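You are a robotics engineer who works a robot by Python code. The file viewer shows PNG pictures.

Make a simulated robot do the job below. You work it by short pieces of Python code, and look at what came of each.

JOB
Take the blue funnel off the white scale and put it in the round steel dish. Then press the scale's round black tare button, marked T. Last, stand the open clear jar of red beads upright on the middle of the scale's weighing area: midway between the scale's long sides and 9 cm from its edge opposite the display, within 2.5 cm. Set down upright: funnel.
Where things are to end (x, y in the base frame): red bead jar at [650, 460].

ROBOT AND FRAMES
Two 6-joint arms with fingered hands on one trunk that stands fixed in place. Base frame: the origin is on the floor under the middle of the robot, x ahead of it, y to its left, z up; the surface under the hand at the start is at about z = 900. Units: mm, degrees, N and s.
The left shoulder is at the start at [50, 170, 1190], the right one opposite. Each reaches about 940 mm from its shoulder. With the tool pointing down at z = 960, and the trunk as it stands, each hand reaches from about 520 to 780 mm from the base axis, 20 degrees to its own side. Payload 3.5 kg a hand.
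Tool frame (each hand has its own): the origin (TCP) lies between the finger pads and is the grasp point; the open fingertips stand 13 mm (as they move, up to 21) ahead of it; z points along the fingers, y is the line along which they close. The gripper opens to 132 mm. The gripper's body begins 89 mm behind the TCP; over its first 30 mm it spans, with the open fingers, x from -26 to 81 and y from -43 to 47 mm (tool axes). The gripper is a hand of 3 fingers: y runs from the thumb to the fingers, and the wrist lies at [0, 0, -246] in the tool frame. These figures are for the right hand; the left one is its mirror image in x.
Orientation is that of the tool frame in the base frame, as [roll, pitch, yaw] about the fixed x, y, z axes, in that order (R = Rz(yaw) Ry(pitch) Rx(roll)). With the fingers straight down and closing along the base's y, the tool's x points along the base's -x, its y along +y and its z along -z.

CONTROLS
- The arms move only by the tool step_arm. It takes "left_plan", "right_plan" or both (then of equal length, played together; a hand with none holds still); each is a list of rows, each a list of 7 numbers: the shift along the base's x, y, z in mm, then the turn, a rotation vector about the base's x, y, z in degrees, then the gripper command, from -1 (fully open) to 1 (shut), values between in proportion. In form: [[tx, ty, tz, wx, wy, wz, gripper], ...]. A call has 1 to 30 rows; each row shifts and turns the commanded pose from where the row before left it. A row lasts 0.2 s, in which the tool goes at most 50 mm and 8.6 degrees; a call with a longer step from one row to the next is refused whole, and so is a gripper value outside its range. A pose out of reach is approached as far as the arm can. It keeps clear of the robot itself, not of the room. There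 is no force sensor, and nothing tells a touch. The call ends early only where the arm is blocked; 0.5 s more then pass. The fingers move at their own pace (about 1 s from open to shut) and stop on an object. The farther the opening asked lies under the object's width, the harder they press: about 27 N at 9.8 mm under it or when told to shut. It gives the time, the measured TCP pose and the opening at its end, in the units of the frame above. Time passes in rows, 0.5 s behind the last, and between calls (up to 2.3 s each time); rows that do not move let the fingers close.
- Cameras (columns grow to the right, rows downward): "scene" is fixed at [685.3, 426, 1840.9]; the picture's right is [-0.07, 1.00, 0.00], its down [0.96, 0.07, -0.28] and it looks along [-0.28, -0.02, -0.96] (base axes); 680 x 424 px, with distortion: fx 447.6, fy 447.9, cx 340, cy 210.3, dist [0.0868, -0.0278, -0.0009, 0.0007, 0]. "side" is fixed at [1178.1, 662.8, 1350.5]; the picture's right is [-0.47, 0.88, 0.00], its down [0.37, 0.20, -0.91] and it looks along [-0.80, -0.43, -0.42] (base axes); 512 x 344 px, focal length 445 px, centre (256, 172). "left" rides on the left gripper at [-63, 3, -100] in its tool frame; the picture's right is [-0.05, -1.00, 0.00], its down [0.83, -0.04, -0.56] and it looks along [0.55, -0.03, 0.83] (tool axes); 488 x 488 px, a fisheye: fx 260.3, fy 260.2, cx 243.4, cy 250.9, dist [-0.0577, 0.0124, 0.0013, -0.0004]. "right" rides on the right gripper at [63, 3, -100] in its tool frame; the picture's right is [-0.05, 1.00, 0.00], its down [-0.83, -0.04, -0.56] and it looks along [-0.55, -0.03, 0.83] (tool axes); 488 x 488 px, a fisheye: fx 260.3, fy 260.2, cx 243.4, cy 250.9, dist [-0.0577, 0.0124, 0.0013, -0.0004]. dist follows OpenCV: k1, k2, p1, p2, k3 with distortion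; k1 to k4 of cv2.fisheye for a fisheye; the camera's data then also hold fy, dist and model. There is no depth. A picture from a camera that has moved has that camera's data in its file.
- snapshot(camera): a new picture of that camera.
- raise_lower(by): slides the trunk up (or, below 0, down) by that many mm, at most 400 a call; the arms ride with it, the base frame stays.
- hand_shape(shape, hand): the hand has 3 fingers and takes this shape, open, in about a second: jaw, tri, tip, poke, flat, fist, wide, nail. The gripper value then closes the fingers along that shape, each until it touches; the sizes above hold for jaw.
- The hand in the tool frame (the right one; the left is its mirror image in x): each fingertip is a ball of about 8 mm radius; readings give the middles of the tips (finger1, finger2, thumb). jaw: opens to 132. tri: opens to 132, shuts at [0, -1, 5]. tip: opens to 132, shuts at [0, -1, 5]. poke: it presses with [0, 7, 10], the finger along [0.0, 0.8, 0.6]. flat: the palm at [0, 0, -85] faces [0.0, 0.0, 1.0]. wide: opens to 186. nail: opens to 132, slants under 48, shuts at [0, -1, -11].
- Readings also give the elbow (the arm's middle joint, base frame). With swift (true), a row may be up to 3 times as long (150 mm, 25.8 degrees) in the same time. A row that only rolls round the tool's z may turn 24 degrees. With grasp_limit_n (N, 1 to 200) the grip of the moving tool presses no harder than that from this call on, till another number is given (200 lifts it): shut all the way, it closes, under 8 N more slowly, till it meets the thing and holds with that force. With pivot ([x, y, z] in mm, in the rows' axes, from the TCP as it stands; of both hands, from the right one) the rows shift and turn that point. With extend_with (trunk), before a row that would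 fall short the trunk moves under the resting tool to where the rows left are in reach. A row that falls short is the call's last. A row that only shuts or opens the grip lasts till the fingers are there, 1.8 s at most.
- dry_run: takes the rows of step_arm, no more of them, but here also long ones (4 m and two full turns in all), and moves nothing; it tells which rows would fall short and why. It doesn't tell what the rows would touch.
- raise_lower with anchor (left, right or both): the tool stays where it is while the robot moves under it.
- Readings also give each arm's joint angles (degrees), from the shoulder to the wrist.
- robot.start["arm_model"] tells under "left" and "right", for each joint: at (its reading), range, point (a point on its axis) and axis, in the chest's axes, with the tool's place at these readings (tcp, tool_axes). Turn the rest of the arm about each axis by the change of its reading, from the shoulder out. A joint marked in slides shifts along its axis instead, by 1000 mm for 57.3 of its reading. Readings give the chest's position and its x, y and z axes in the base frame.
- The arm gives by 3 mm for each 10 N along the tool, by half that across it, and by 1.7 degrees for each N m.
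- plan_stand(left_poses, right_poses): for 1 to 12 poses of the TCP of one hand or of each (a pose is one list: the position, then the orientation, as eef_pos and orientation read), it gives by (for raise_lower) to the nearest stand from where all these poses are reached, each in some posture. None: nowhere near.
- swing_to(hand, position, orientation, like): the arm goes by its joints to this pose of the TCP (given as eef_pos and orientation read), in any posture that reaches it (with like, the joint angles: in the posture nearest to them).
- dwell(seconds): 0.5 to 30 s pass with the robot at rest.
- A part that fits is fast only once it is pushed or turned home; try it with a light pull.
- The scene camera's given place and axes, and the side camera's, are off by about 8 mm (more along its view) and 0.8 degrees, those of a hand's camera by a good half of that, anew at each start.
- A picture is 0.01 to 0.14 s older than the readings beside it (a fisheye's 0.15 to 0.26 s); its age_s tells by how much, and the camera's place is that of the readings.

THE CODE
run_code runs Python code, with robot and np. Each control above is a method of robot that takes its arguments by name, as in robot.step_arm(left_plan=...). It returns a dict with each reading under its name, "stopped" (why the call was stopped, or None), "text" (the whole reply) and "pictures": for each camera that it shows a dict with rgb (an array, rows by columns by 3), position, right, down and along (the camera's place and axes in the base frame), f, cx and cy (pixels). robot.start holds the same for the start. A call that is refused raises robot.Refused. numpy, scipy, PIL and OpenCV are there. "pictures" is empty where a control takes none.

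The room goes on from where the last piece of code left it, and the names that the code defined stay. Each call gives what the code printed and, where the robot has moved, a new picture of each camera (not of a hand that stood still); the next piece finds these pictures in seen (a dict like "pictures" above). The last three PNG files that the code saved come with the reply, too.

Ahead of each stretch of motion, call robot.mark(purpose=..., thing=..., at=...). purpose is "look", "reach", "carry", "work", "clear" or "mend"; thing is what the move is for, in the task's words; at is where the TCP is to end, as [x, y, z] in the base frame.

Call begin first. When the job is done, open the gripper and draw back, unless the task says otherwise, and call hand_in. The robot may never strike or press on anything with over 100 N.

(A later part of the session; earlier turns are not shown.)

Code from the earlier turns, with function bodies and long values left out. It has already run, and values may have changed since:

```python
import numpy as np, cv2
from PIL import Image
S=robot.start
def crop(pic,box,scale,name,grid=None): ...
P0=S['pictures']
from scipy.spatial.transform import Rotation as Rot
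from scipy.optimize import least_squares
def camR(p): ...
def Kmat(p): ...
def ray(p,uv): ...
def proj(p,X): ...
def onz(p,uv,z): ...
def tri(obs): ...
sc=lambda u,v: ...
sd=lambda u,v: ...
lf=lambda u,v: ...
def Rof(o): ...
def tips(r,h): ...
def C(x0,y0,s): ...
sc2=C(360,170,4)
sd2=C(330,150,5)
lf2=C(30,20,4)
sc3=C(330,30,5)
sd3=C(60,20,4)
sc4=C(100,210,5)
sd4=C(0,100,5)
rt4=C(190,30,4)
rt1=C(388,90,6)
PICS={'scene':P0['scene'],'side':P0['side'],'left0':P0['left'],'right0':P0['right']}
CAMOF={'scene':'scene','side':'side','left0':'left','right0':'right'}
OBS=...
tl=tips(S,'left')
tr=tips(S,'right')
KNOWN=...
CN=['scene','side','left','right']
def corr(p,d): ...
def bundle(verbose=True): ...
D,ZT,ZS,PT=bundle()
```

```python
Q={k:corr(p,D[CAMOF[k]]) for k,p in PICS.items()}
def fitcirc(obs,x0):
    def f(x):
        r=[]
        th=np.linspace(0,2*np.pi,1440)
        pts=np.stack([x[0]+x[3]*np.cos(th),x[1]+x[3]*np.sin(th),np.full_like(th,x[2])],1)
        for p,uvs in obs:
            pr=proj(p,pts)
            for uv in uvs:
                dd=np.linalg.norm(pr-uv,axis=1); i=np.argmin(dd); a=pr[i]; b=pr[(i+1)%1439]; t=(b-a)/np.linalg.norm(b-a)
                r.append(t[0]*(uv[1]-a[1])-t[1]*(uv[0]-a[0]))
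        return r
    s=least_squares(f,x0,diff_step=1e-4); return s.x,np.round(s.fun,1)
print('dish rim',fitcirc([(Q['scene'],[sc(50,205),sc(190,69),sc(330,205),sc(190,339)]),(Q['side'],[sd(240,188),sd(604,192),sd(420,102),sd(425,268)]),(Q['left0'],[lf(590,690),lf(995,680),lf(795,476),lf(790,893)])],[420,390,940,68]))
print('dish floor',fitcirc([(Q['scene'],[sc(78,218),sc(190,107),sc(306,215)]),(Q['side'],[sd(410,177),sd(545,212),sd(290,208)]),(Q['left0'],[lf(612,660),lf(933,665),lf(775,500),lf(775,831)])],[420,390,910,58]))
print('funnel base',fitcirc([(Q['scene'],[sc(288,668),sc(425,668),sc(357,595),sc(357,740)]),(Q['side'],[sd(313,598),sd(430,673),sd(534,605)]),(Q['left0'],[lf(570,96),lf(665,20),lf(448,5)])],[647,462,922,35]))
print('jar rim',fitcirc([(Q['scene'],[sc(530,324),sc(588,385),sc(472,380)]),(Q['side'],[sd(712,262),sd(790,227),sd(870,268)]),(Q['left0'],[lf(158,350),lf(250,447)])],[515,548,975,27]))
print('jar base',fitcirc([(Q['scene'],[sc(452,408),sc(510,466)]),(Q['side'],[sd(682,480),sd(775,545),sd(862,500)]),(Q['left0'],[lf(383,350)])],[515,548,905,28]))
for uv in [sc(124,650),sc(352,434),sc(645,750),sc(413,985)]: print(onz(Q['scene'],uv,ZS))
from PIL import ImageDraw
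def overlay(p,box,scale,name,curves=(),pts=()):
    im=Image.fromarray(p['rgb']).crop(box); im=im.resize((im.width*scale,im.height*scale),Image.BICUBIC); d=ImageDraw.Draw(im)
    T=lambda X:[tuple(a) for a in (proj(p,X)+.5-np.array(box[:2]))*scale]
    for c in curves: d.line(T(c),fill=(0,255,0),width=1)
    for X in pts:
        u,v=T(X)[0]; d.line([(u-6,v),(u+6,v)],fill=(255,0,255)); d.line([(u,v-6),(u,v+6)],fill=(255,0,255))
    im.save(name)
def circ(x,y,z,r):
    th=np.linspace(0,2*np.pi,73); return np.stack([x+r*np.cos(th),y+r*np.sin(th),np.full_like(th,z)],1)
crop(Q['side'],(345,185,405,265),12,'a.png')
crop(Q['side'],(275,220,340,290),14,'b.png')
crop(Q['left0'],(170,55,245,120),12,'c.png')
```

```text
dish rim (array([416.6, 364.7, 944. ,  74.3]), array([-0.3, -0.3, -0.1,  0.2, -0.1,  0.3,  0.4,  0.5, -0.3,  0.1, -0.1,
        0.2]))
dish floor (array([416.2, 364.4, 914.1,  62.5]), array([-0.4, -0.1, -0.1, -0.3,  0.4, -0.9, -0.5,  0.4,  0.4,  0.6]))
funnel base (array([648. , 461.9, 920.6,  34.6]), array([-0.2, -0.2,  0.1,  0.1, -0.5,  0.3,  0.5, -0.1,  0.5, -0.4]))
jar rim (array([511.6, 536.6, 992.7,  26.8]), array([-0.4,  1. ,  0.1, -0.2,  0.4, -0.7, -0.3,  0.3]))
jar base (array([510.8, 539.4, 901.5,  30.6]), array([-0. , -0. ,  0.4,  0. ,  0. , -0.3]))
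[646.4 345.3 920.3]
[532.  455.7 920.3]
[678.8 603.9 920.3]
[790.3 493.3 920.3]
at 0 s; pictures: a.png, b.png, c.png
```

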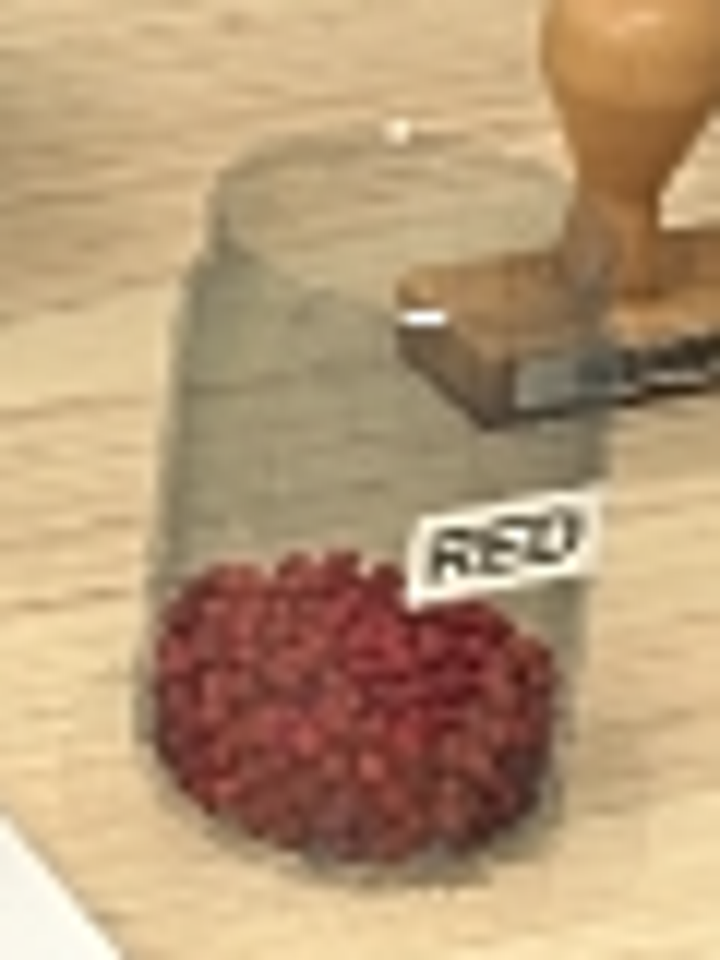

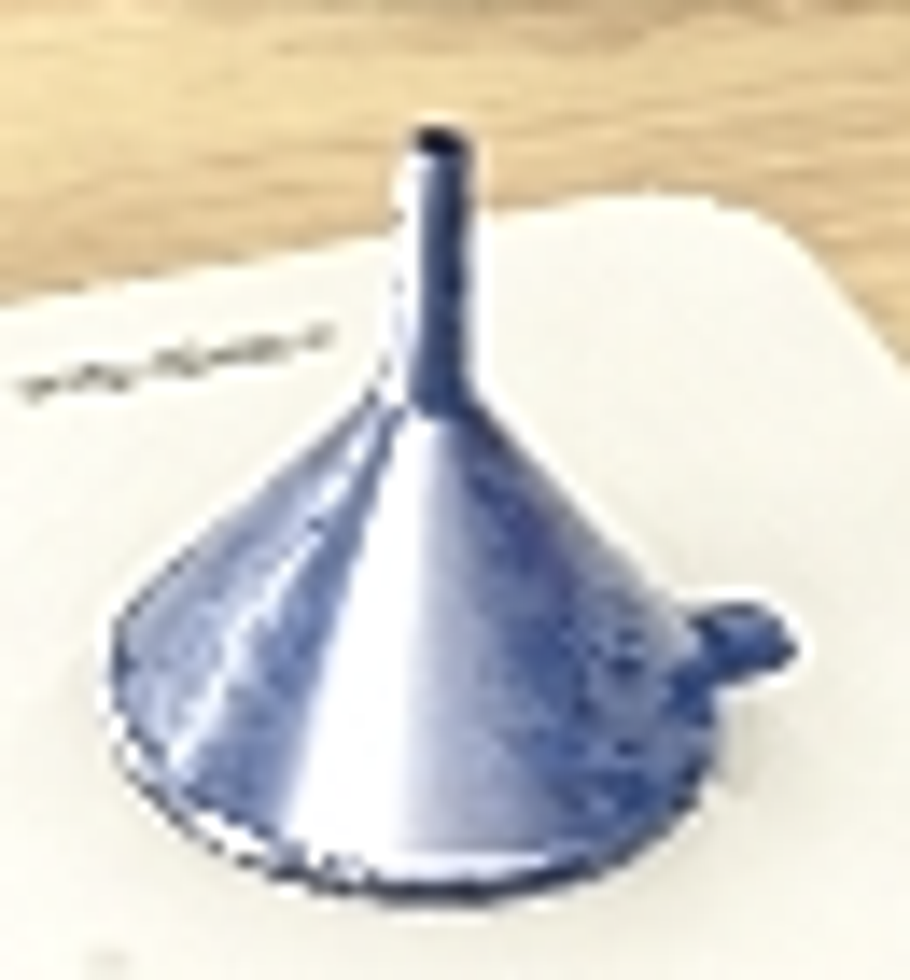

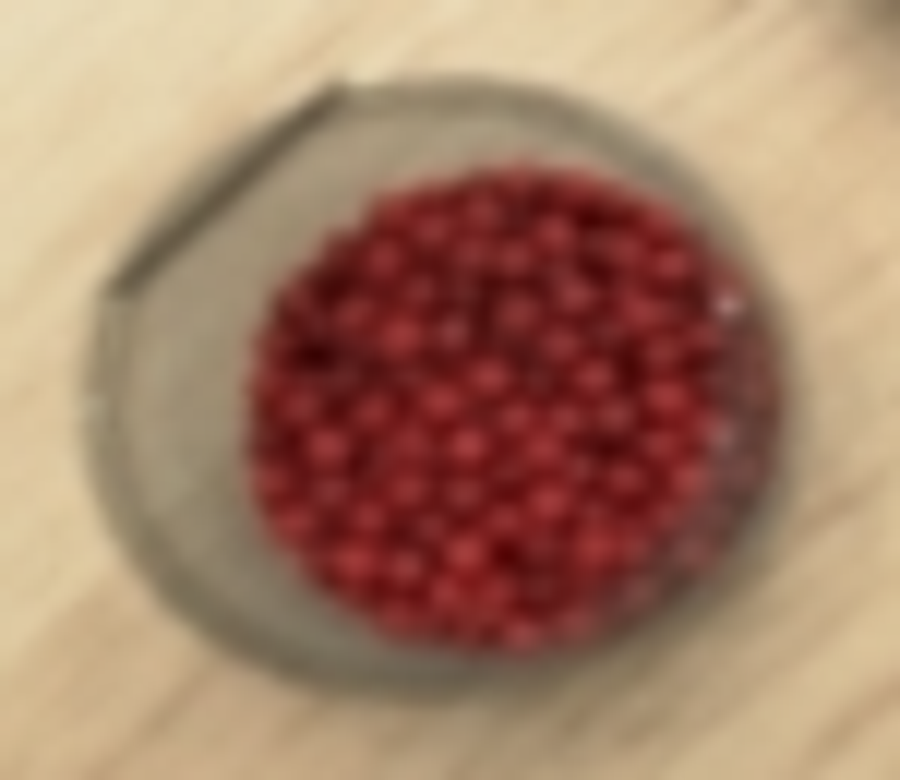

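```python
JX,JY=511,538
cj=[circ(JX,JY,904,30),circ(JX,JY,980,30.5),circ(JX,JY,992,27)]
overlay(Q['side'],(345,185,405,265),12,'a.png',cj)
overlay(Q['left0'],(170,55,245,120),12,'c.png',cj)
FX,FY=647.8,462
cf=[circ(FX,FY,921,34.6),circ(FX,FY,963,5),circ(FX,FY,994,4)]
overlay(Q['side'],(255,160,345,290),8,'b.png',cf+[circ(416.4,364.6,944,74.3),circ(416.4,364.6,914,62.5),circ(416.4,364.6,904,60)])
# scale edges
E={'back':[sc(160,597),sc(310,458)],'left':[sc(400,462),sc(622,712)],'front':[sc(612,802),sc(460,954)],'right':[sc(150,702),sc(370,957)]}
for k,v in E.items():
    a,b=[onz(Q['scene'],u,ZS) for u in v]; print(k,a,b,np.degrees(np.arctan2(*(b-a)[1::-1])))
print(onz(Q['side'],sd(714,784),ZS),onz(Q['side'],sd(779,783),ZS),onz(Q['side'],sd(688,803),ZS),onz(Q['scene'],sc(415,611),ZS+3))
```

```text
back [619.7 361.6 920.3] [545.6 434.5 920.3] 135.47354019691707
left [545.2 481.  920.3] [661.8 593.1 920.3] 43.87148830587524
front [703.7 587.6 920.3] [775.6 515.2 920.3] -45.21660699242921
right [670.6 360.1 920.3] [779.5 472.7 920.3] 45.92830049395959
[687.  566.2 920.3] [678.1 582.2 920.3] [697.8 562.  920.3] [619.7 490.3 923.3]
at 0 s; pictures: a.png, c.png, b.png
```

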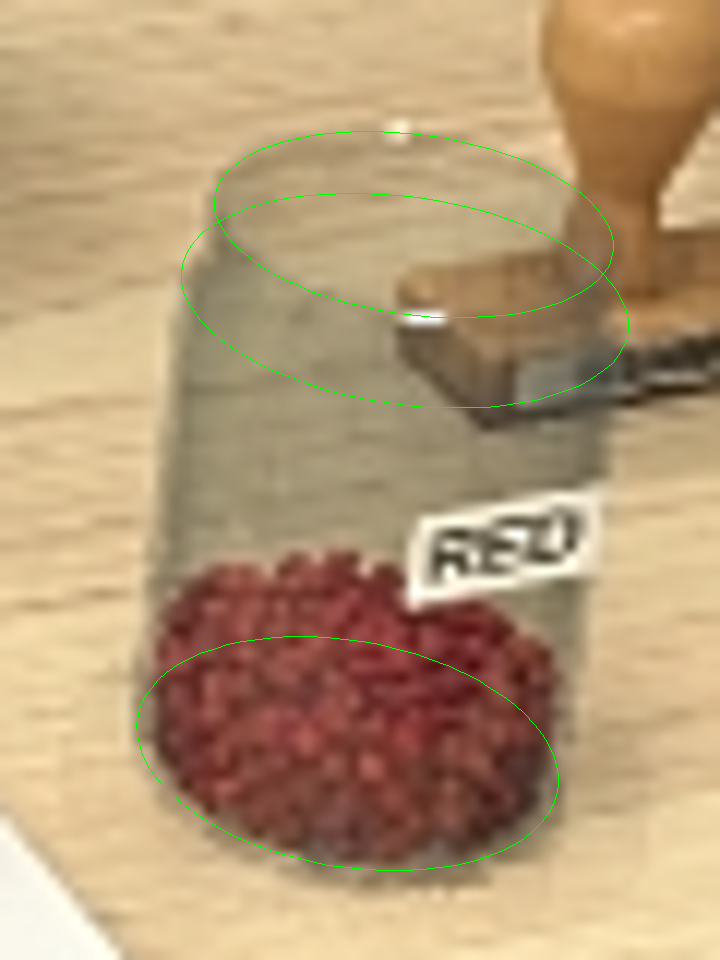

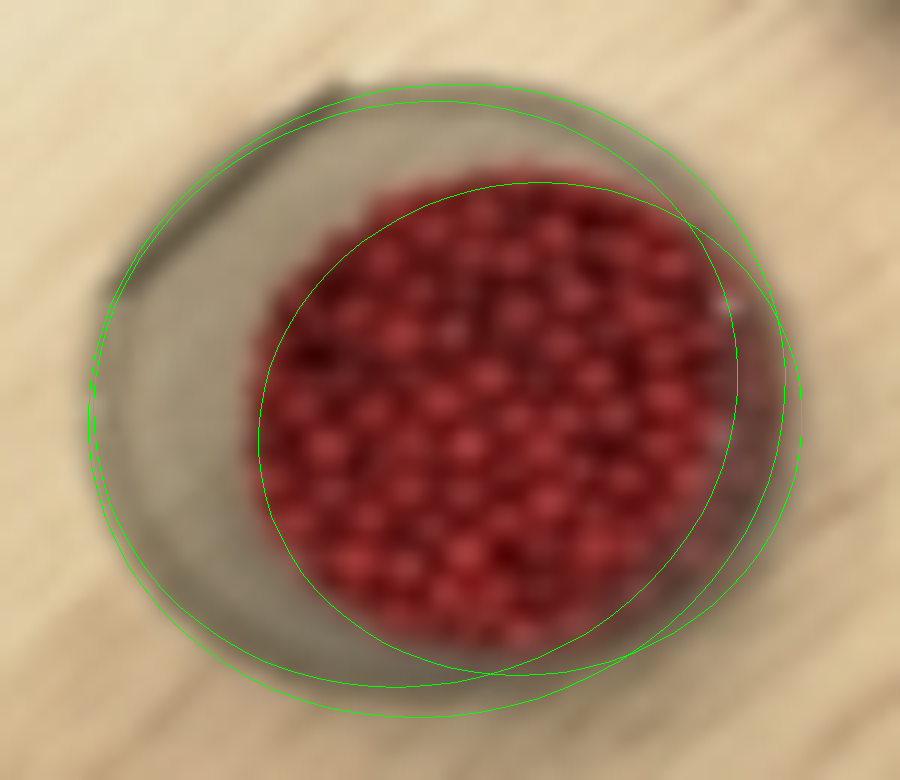

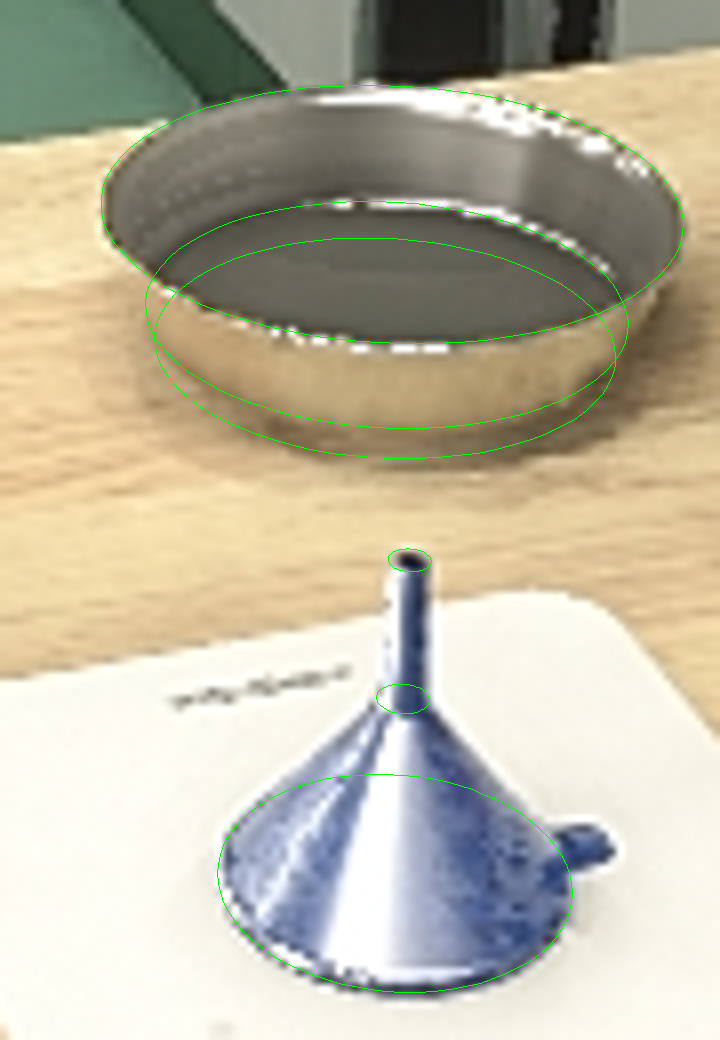

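```python
R0=Rot.from_euler('xyz',[180,0,180],degrees=True)
def ori(psi,theta): return Rot.from_euler('z',psi,degrees=True)*Rot.from_euler('y',-theta,degrees=True)*R0
def gval(w): return float(np.clip(1-w/66.,-1,1))
CUR={'p':np.array([437.7,493.6,1159.5]),'R':R0,'g':-1.}
def rows_from(ps,Rs,gs,cur=None):
    cur=cur or CUR; p,R=cur['p'],cur['R']; rows=[]
    for pi,Ri,gi in zip(ps,Rs,gs):
        rows.append([*map(float,pi-p),*map(float,np.degrees((Ri*R.inv()).as_rotvec())),float(gi)]); p,R=pi,Ri
    return rows
def ease(n):
    t=np.arange(1,n+1)/n; return 0.35*t+0.65*(1-np.cos(np.pi*t))/2
def bez(P,s):
    P=[np.array(a,float) for a in P]
    while len(P)>1: P=[a*(1-s)+b*s for a,b in zip(P[:-1],P[1:])]
    return P[0]
def path(ctrl,R1,n,g1=None,cur=None,gfrom=0.,rspan=(0,1)):
    cur=cur or CUR; g1=cur['g'] if g1 is None else g1
    rv=(R1*cur['R'].inv()).as_rotvec(); ss=ease(n)
    ps=[bez([cur['p']]+list(ctrl),s) for s in ss]
    Rs=[Rot.from_rotvec(rv*np.clip((s-rspan[0])/(rspan[1]-rspan[0]),0,1))*cur['R'] for s in ss]
    gs=[cur['g']+(g1-cur['g'])*np.clip((s-gfrom)/(0.85-gfrom),0,1) for s in ss]
    rows=rows_from(ps,Rs,gs,cur)
    return rows,{'p':ps[-1],'R':Rs[-1],'g':g1}
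def chk(rows):
    a=np.array(rows); print(len(a),'rows, max step',np.linalg.norm(a[:,:3],axis=1).max().round(1),'max turn',np.linalg.norm(a[:,3:6],axis=1).max().round(1))
def go(rows,end,**kw):
    global CUR,LAST
    chk(rows); r=robot.step_arm(left_plan=rows,**kw); LAST=r; CUR=end
    print('stopped',r['stopped'],'pos',r['left_eef_pos'],'cmd',end['p'],'ori',r['left_orientation'],'cmd',end['R'].as_euler('xyz',degrees=True),'w',r['left_gripper_width'],'tips',r['left_fingertips'],'q',r['left_joint angles'],'chest',r['chest position'])
    return r
RG=ori(-55,60)
GP=np.array([FX,FY,966.5])-RG.apply([12.3,-0.5,4.0]); print('grasp TCP',GP)
PRE=GP-RG.apply([0,0,45])
r1,e1=path([PRE-RG.apply([0,0,70])+[0,0,30],PRE],RG,15,gval(44)); chk(r1)
DP=GP+np.array([416.4-FX,364.6-FY,-15])
r2=[[*(GP-PRE),0,0,0,.3],[0,0,60,0,0,0,1],[*(DP-GP)[:2],0,0,0,0,1],[0,0,-75,0,0,0,1]]
print(robot.dry_run(left_plan=r1+[list(map(float,a)) for a in r2])['text'])
```

```text
grasp TCP [649.8 460.1 979.2]
15 rows, max step 24.7 max turn 7.3
every row is in reach
left fingertips at the last pose, as now bent (base frame): [[485.0, 396.0, 972.0], [478.0, 406.0, 951.0], [359.0, 316.0, 962.0]]
at 0 s; pictures: scene, side
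```

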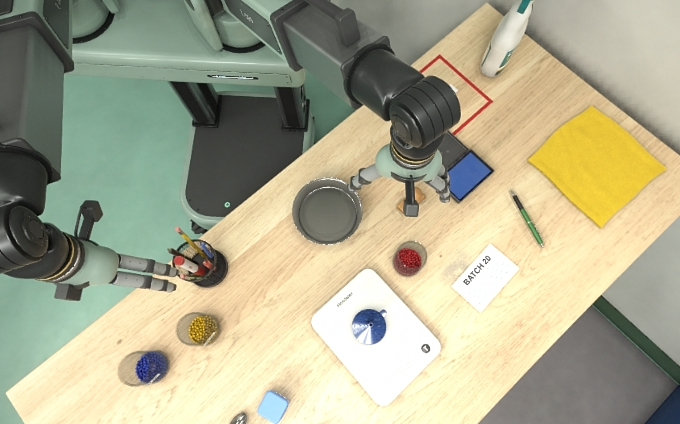

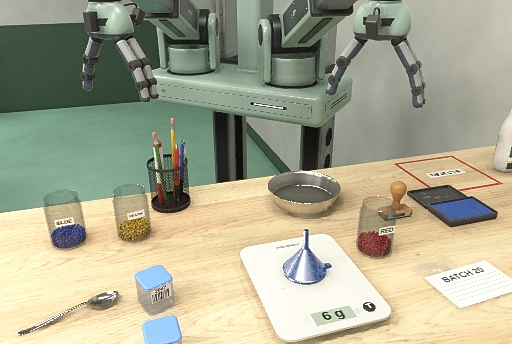

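```python
robot.mark(purpose='reach',thing='blue funnel',at=[float(round(v)) for v in GP])
r=go(r1,e1)
```

```text
15 rows, max step 24.7 max turn 7.3
stopped None pos [626.3, 492.6, 1001.3] cmd [ 627.4  492.  1001.7] ori [-179.6, 60.1, 125.2] cmd [180.  60. 125.] w 43.3 tips [[-11.8, 29.3, 4.7], [11.3, 28.9, 4.7], [0.1, -31.0, 3.6]] q [47.5, 84.6, 0.0, 14.6, 58.5, -98.1, -10.9] chest [0.4, 1.2, 1190.5]
at 4 s; pictures: scene, left, side
```

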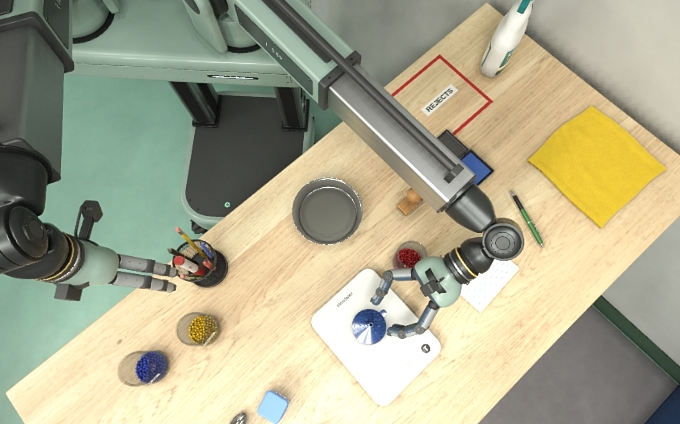

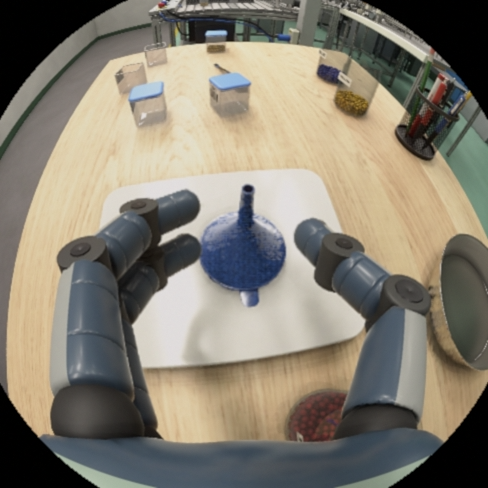

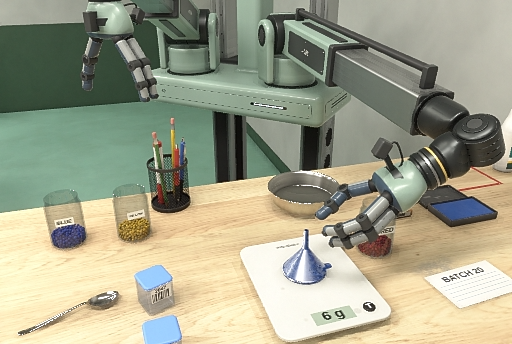

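```python
P1={k:corr(v,D[k]) for k,v in seen.items()}; R1=r
tl=tips(r,'left')
overlay(P1['left'],(40,160,440,340),3,'a.png',cf,tl)
overlay(P1['side'],(280,170,420,290),8,'b.png',cf,tl)
overlay(P1['scene'],(345,245,465,355),8,'c.png',cf,tl)
```

```text
at 4 s; pictures: a.png, b.png, c.png
```

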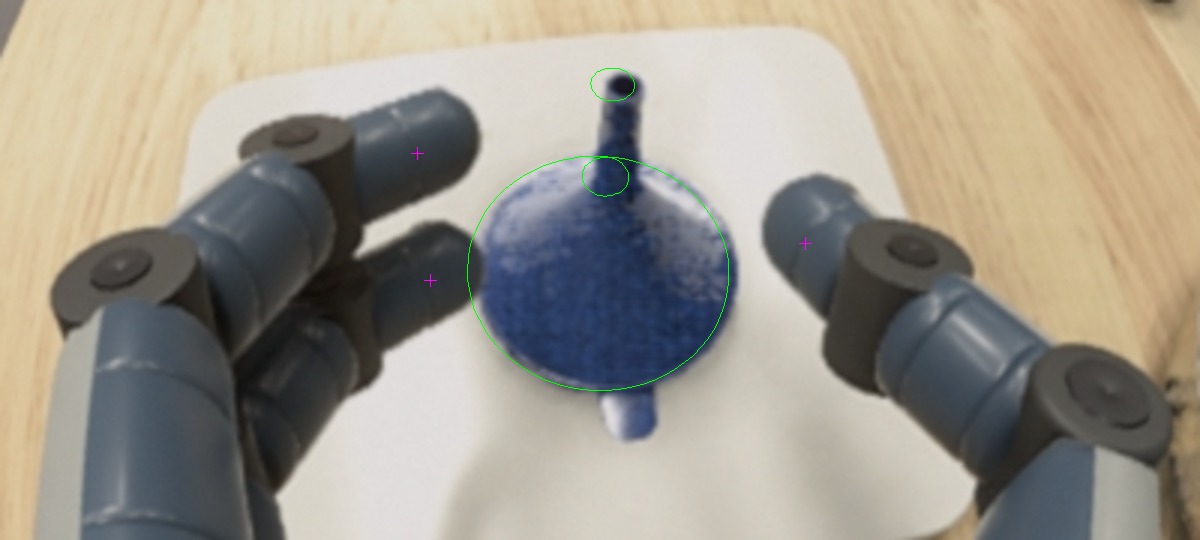

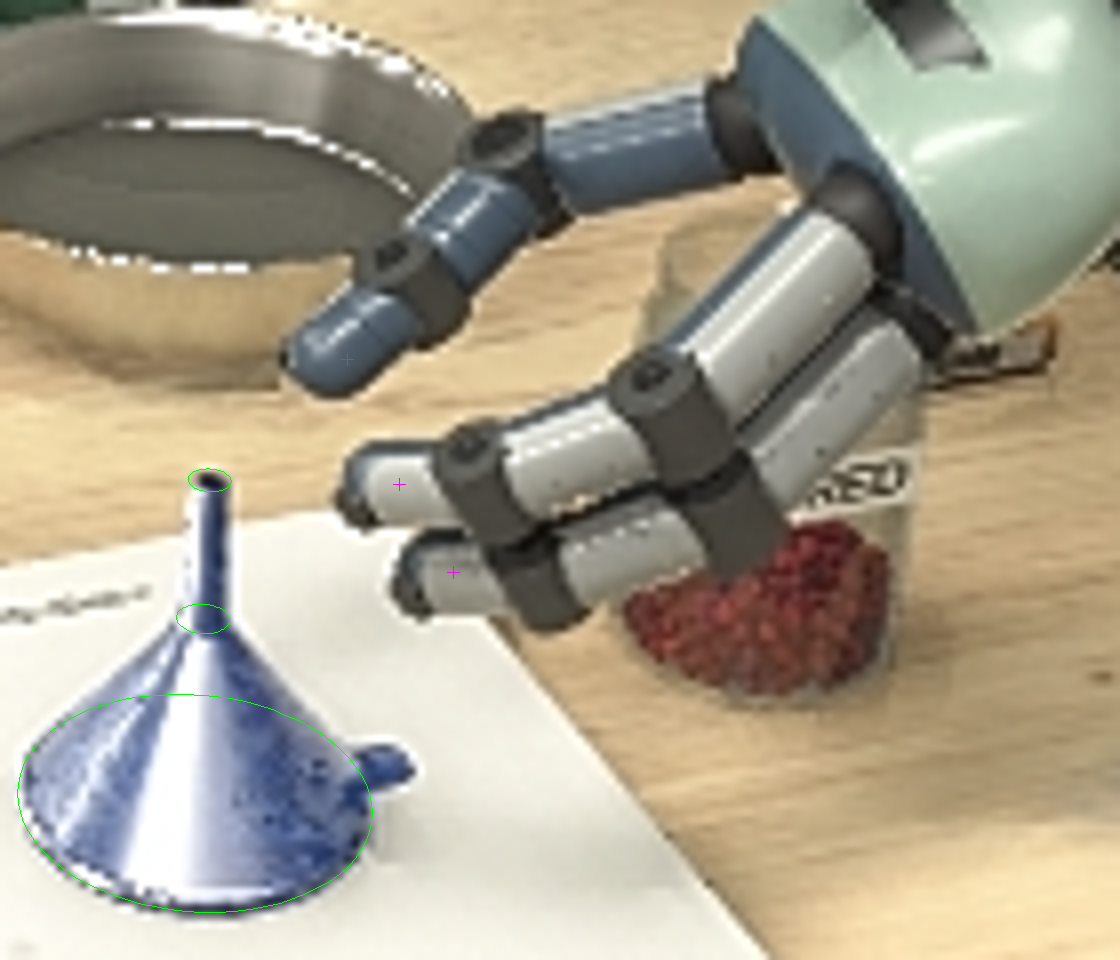

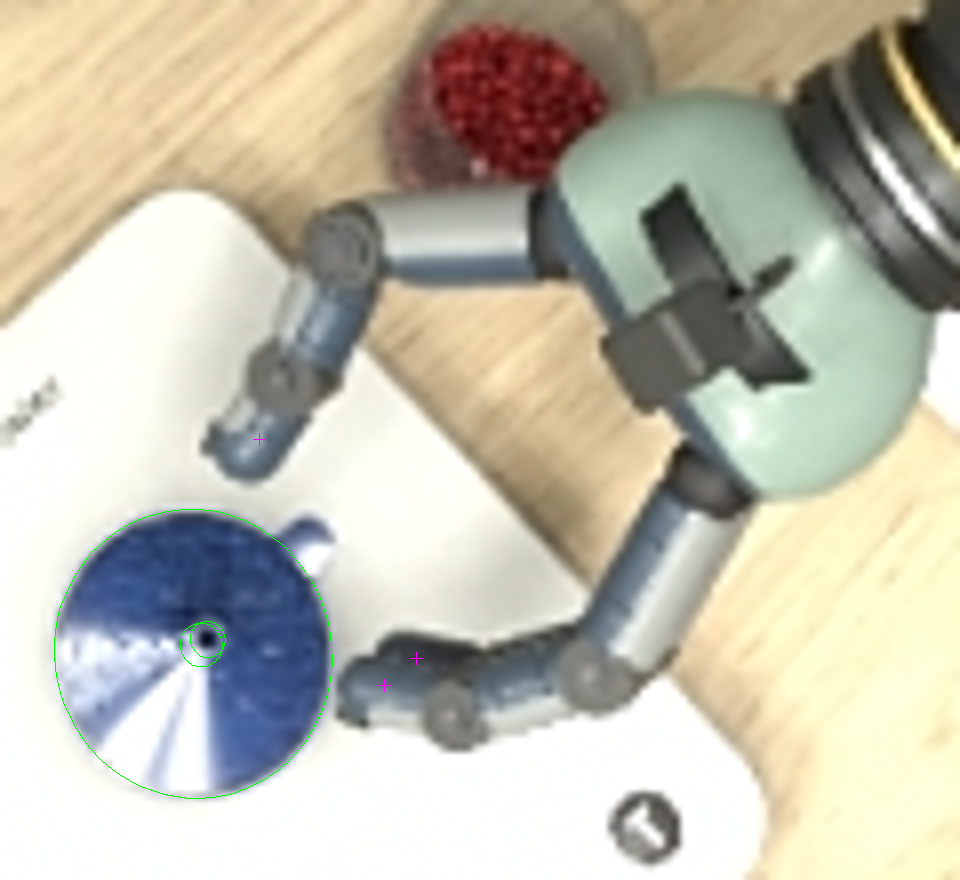

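```python
a_=C(40,160,3); b_=C(280,170,8); c_=C(345,245,8)
pc=CUR['p']; Rc=CUR['R']
def tool(X): return Rc.inv().apply(X-pc)
B={}
for n,(u,v,w) in {'upper':((436,132),(385,482),(370,688)),'lower':((444,260),(437,571),(408,662)),'thumb':((812,222),(330,355),(247,451)),'spouttop':((622,85),(210,481),(206,638)),'dipU':((295,132),(478,443),(453,718)),'dipT':((912,250),(392,255),(280,380)),'pipU':((122,267),(648,376),(597,678)),'pipT':((1108,392),(503,140),(340,248))}.items():
    X,e=tri([(P1['left'],a_(*u)),(P1['side'],b_(*v)),(P1['scene'],c_(*w))]); X2,e2=tri([(P1['side'],b_(*v)),(P1['scene'],c_(*w))])
    print(n,X,e,'tool',tool(X),'fixed cams only',tool(X2),e2); B[n]=X2
print('junction',tri([(P1['left'],a_(618,185)),(P1['side'],b_(205,620))]))
print(P1['left']['position'],tool(seen['left']['position']))
crop(P1['left'],(225,175,270,245),14,'a.png')
```

```text
upper [ 656.5  497.8 1009.3] [1.0, 0.8, 0.4] tool [-12.6  27.2   6.5] fixed cams only [-12.3  27.6   6.4] [0.4, 0.4]
lower [649.8 507.4 989.4] [1.2, 0.4, 1.0] tool [10.5 27.2  6.4] fixed cams only [10.8 27.8  6.1] [0.4, 0.4]
thumb [ 604.6  469.3 1000.7] [1.0, 0.1, 1.0] tool [ -1.9 -31.7   5.2] fixed cams only [ -2.7 -30.8   5.3] [0.2, 0.2]
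spouttop [647.  461.4 993.5] [0.8, 0.4, 0.5] tool [-11.1  -1.5  35.5] fixed cams only [-11.1  -0.9  35.5] [0.2, 0.2]
dipU [ 662.3  515.5 1025.2] [0.3, 1.1, 0.9] tool [-20.8  42.  -11.1] fixed cams only [-20.7  42.1 -11.2] [1.0, 1.0]
dipT [ 589.9  475.6 1017.6] [0.9, 0.2, 0.9] tool [ -9.8 -40.2 -14.9] fixed cams only [-10.2 -39.3 -14.8] [0.3, 0.3]
pipU [ 653.1  543.2 1041.3] [0.2, 0.6, 0.5] tool [-20.7  50.4 -43.4] fixed cams only [-20.8  50.4 -43.4] [0.6, 0.6]
pipT [ 561.7  487.5 1033.4] [1.0, 0.6, 0.8] tool [-10.5 -56.4 -45.3] fixed cams only [-10.3 -55.9 -45. ] [0.4, 0.4]
junction (array([645. , 461.2, 961. ]), [0.2, 0.2])
[ 597.3  539.7 1103.5] [ -63.9    2.5 -100.8]
at 4 s; pictures: a.png
```

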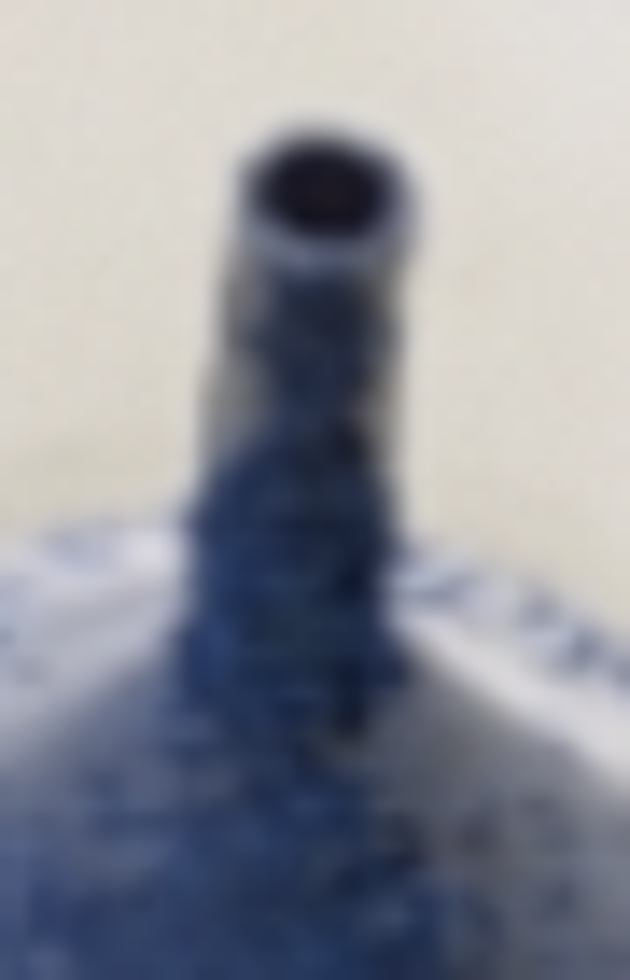

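```python
RG=ori(-57,71)
SP=np.array([647.2,461.6,978.7]); TP=np.array([-1.2,-1.6,5.3])
GP=SP-RG.apply(TP); print(GP)
jar=np.vstack([circ(JX,JY,992,27.5),circ(JX,JY,980,31)])
t=RG.inv().apply(jar-GP)
m=(t[:,2]<-85)&(t[:,2]>-138)
print('palm box clearance',np.min(np.hypot(np.maximum(abs(t[m,0])-28,0),np.maximum(abs(t[m,1])-46,0))),'axis dist',np.hypot(t[:,0],t[:,1]).min(), t[np.argmin(np.hypot(t[:,0],t[:,1]))], t[:,2].max())
r1,e1=path([GP-RG.apply([0,0,22]),GP],RG,6,gval(30),rspan=(0,.8)); chk(r1)
DP=GP+np.array([416.4-FX,364.6-FY,-15])
r2=[[0,0,60,0,0,0,1],[*(DP-GP)[:2],0,0,0,0,1],[0,0,-75,0,0,0,1]]
d=robot.dry_run(left_plan=r1+[list(map(float,a)) for a in r2]); print(d['text'])
print(GP-RG.apply([0,0,246])-[50,170,1191],np.linalg.norm(GP-RG.apply([0,0,246])-[50,170,1191]))
```

```text
[645.6 467.  979.3]
palm box clearance 1.874278480831167 axis dist 55.70183924396209 [  29.2  -47.4 -123.9] -96.5519967847991
6 rows, max step 8.6 max turn 3.1
every row is in reach
left fingertips at the last pose, as now bent (base frame): [[443.0, 378.0, 974.0], [439.0, 384.0, 951.0], [390.0, 349.0, 963.0]]
[ 468.9  492.1 -131.6] 692.3476037626759
at 4 s; pictures: scene, side
```

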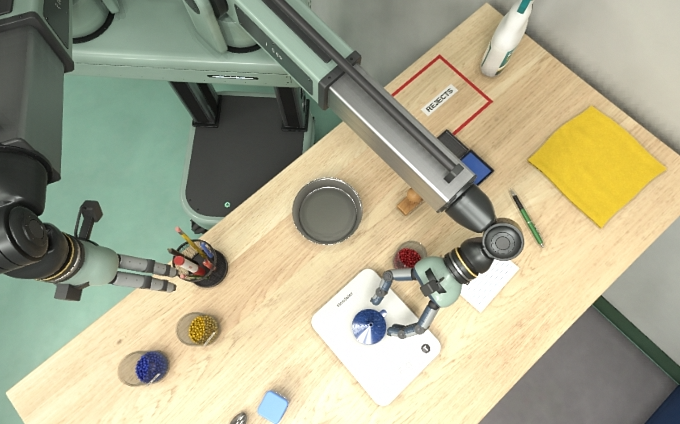

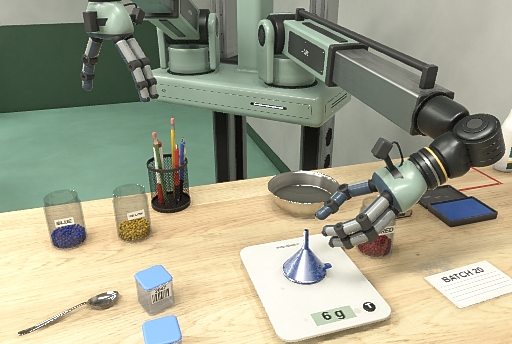

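```python
RG=ori(-57,70); GP=SP-RG.apply(TP)
r1,e1=path([GP-RG.apply([0,0,22])+[0,0,3],GP],RG,6,gval(28),rspan=(0,.9))
r=go(r1,e1)
P2={k:corr(v,D[k]) for k,v in r['pictures'].items()}
tl=tips(r,'left')
overlay(P2['left'],(150,170,350,330),5,'a.png',[],tl)
overlay(P2['side'],(270,190,410,300),8,'b.png',[],tl)
overlay(P2['scene'],(335,245,455,360),8,'c.png',[],tl)
```

```text
6 rows, max step 8.8 max turn 2.5
stopped None pos [644.8, 467.0, 979.5] cmd [645.6 467.  979.4] ori [-179.4, 69.8, 123.7] cmd [180.  70. 123.] w 29.6 tips [[-12.0, 22.0, 5.8], [12.4, 22.2, 5.3], [-0.1, -22.1, 3.4]] q [46.2, 79.5, 0.0, 15.4, 67.5, -98.5, -14.3] chest [0.4, 1.2, 1190.5]
Traceback (most recent call last):
  File "code13", line 7, in <module>
    overlay(P2['left'],(150,170,350,330),5,'a.png',[],tl)
            ~~^^^^^^^^
KeyError: 'left'
at 6 s; pictures: scene, left, side
```

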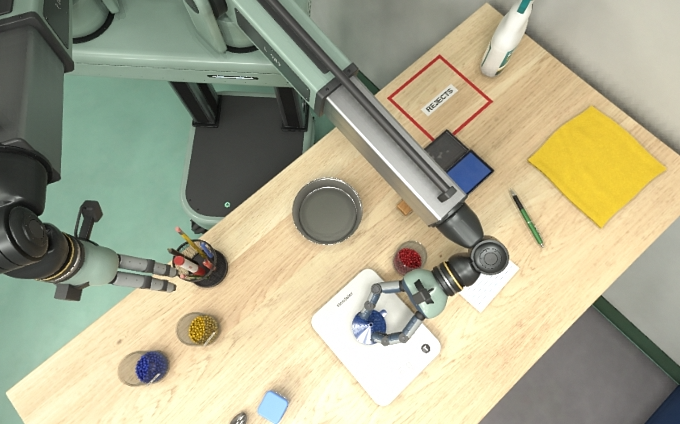

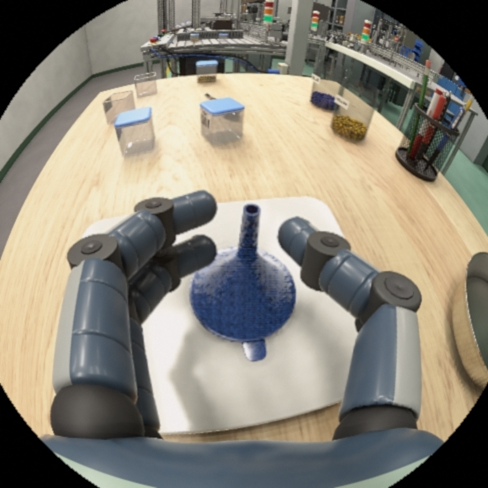

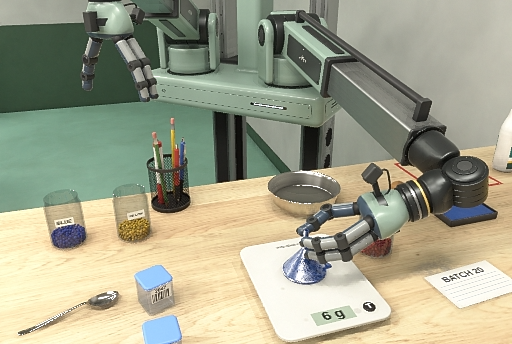

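```python
P2={k:corr(v,D[k]) for k,v in seen.items()}
overlay(P2['left'],(150,170,350,330),5,'a.png',[],[])
overlay(P2['side'],(280,200,360,290),10,'b.png',[],[])
overlay(P2['scene'],(345,280,425,360),12,'c.png',[],[])
```

```text
at 6 s; pictures: a.png, b.png, c.png
```

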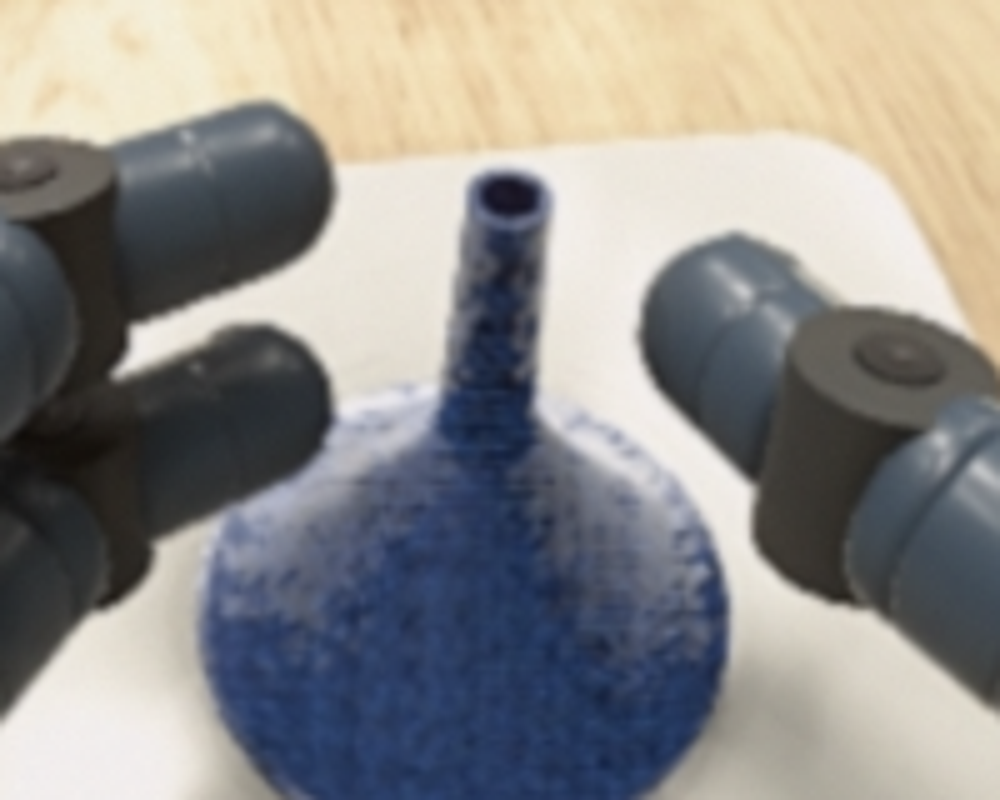

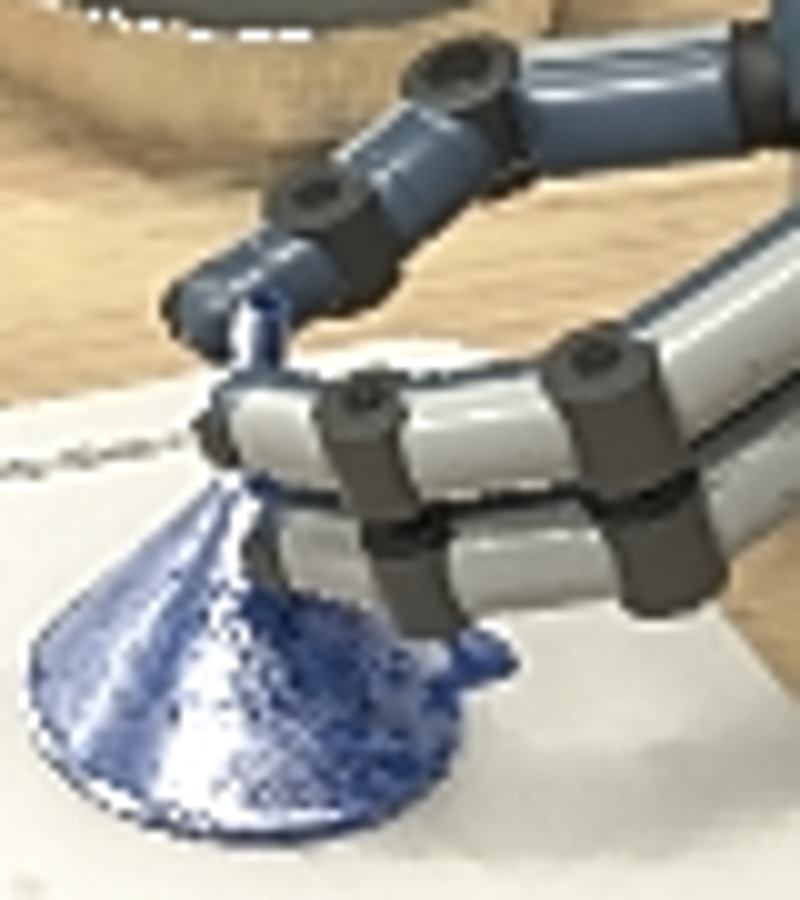

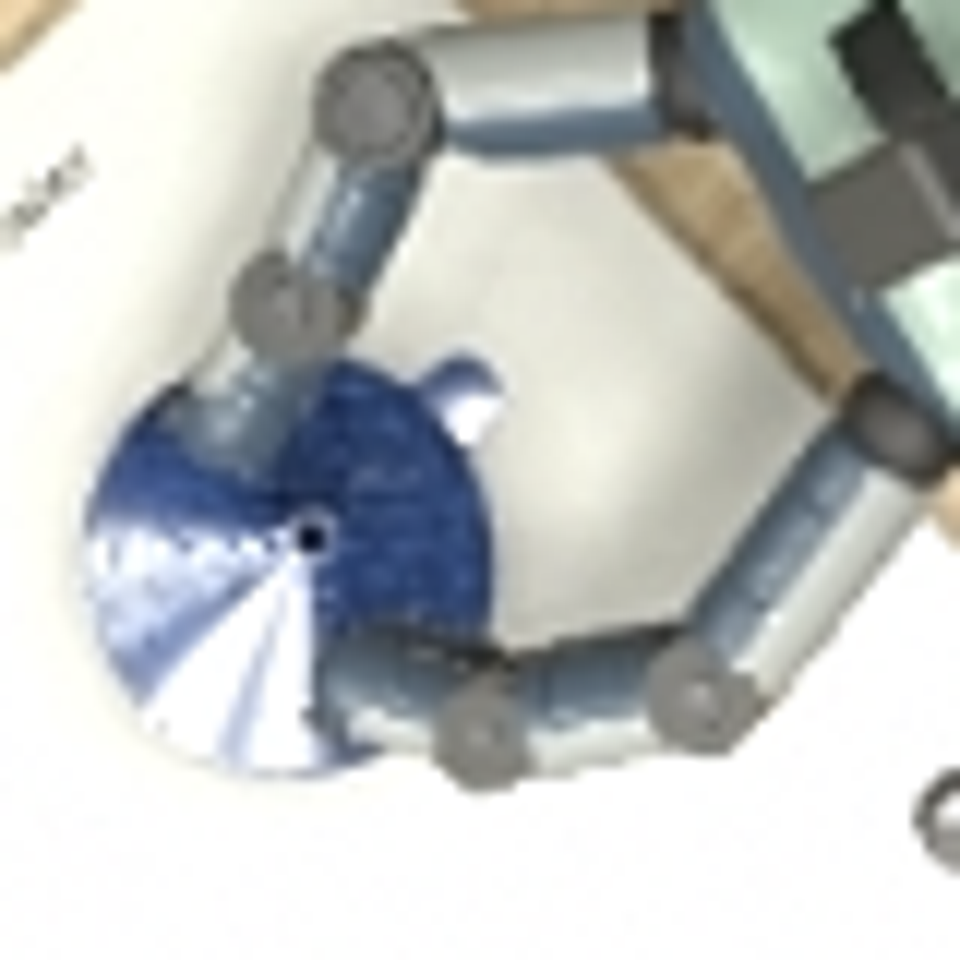

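```python
a_=C(150,170,5); b_=C(280,200,10); c_=C(345,280,12)
pc=CUR['p']; Rc=CUR['R']
Z={}
for n,(u,v,w) in {'upper':((252,183),(263,422),(360,693)),'lower':((258,399),(302,540),(385,668)),'thumb':((722,322),(225,310),(238,432)),'spouttop':((510,197),(262,303),(312,536))}.items():
    X,e=tri([(P2['left'],a_(*u)),(P2['side'],b_(*v)),(P2['scene'],c_(*w))]); Z[n]=X
    print(n,X,e,'tool',tool(X))
mid=((Z['upper']+Z['lower'])/2+Z['thumb'])/2
print(mid, 'spout - mid in tool', Rc.inv().apply(np.array([*Z['spouttop'][:2],mid[2]])-mid))
```

```text
upper [668.4 470.2 986.9] [1.3, 0.6, 1.3] tool [-10.4  20.9   6.6]
lower [664.2 475.8 964.9] [0.8, 0.7, 1.2] tool [12.7 20.4  7.5]
thumb [629.8 450.  977.8] [1.8, 1.1, 1.9] tool [ -0.4 -22.5   5.8]
spouttop [646.3 461.8 992.1] [0.9, 0.5, 1.0] tool [-13.6  -2.2   0.1]
[648.  461.5 976.8] spout - mid in tool [ 0.4 -1.3 -1.1]
at 6 s; pictures: none, as the robot has not moved
```

```python
e=dict(CUR); e['g']=1.
r=go([[0,0,0,0,0,0,1.]],e,grasp_limit_n=6)
```

```text
1 rows, max step 0.0 max turn 0.0
stopped None pos [644.6, 466.9, 979.4] cmd [645.6 467.  979.4] ori [-179.4, 69.8, 123.7] cmd [180.  70. 123.] w 6.3 tips [[-12.1, 9.9, 5.9], [12.7, 11.5, 5.1], [-0.9, -12.1, 4.1]] q [46.2, 79.5, 0.0, 15.4, 67.5, -98.5, -14.3] chest [0.4, 1.1, 1190.5]
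at 8 s; pictures: scene, left, side
```

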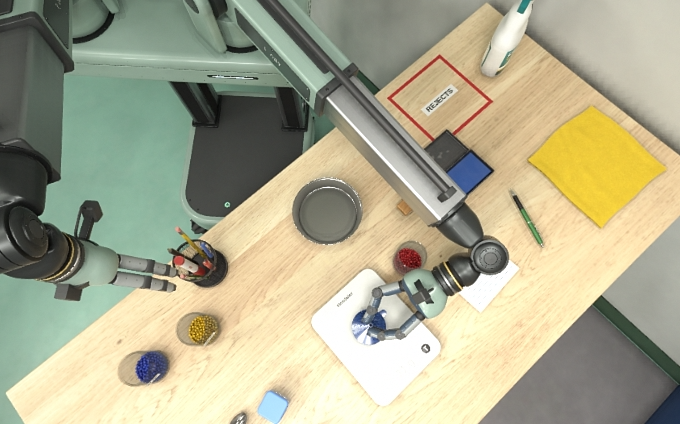

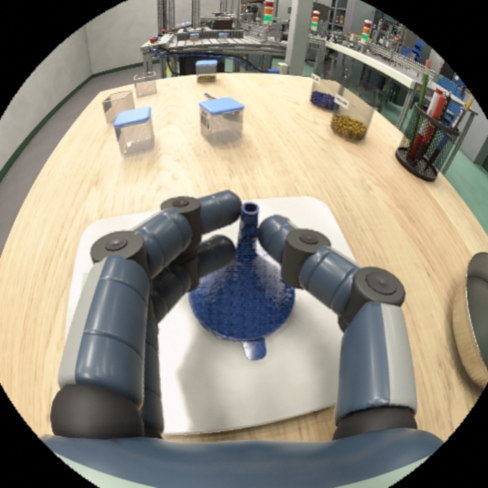

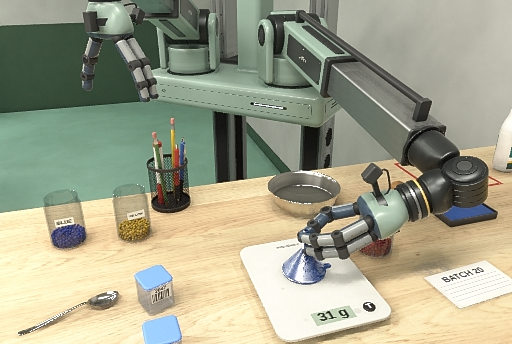

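```python
DP=GP+np.array([416.4-FX,364.6-FY,-14])
robot.mark(purpose='carry',thing='blue funnel',at=[float(round(v)) for v in DP])
r1,e1=path([GP+[0,0,25],GP+[-4,-2,42]],RG,5)
r=go(r1,e1)
```

```text
5 rows, max step 11.4 max turn 0.0
stopped None pos [640.8, 465.6, 1020.8] cmd [ 641.6  465.  1021.4] ori [-179.4, 69.8, 123.6] cmd [180.  70. 123.] w 6.9 tips [[-12.1, 9.9, 5.9], [12.7, 11.5, 5.1], [0.0, -10.9, 4.0]] q [46.5, 83.0, 0.0, 14.9, 67.9, -100.0, -11.2] chest [0.4, 1.2, 1190.5]
at 9 s; pictures: scene, left, side
```

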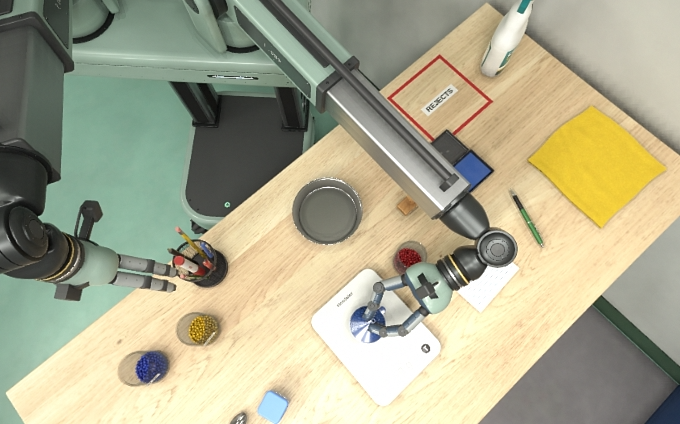

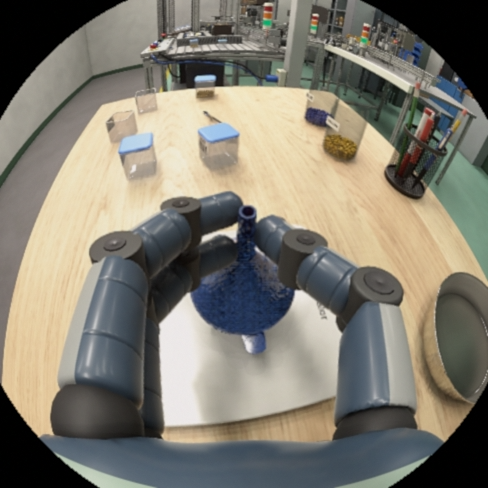

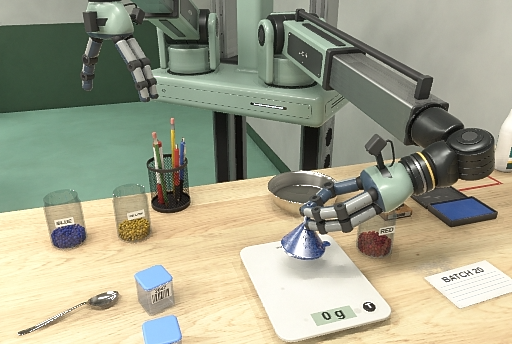

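```python
P3={k:corr(v,D[k]) for k,v in seen.items()}
overlay(P3['left'],(170,190,330,365),5,'a.png',[],[])
overlay(P3['side'],(270,190,350,270),12,'b.png',[],[])
overlay(P3['scene'],(340,295,400,355),14,'c.png',[],[])
```

```text
at 9 s; pictures: a.png, b.png, c.png
```

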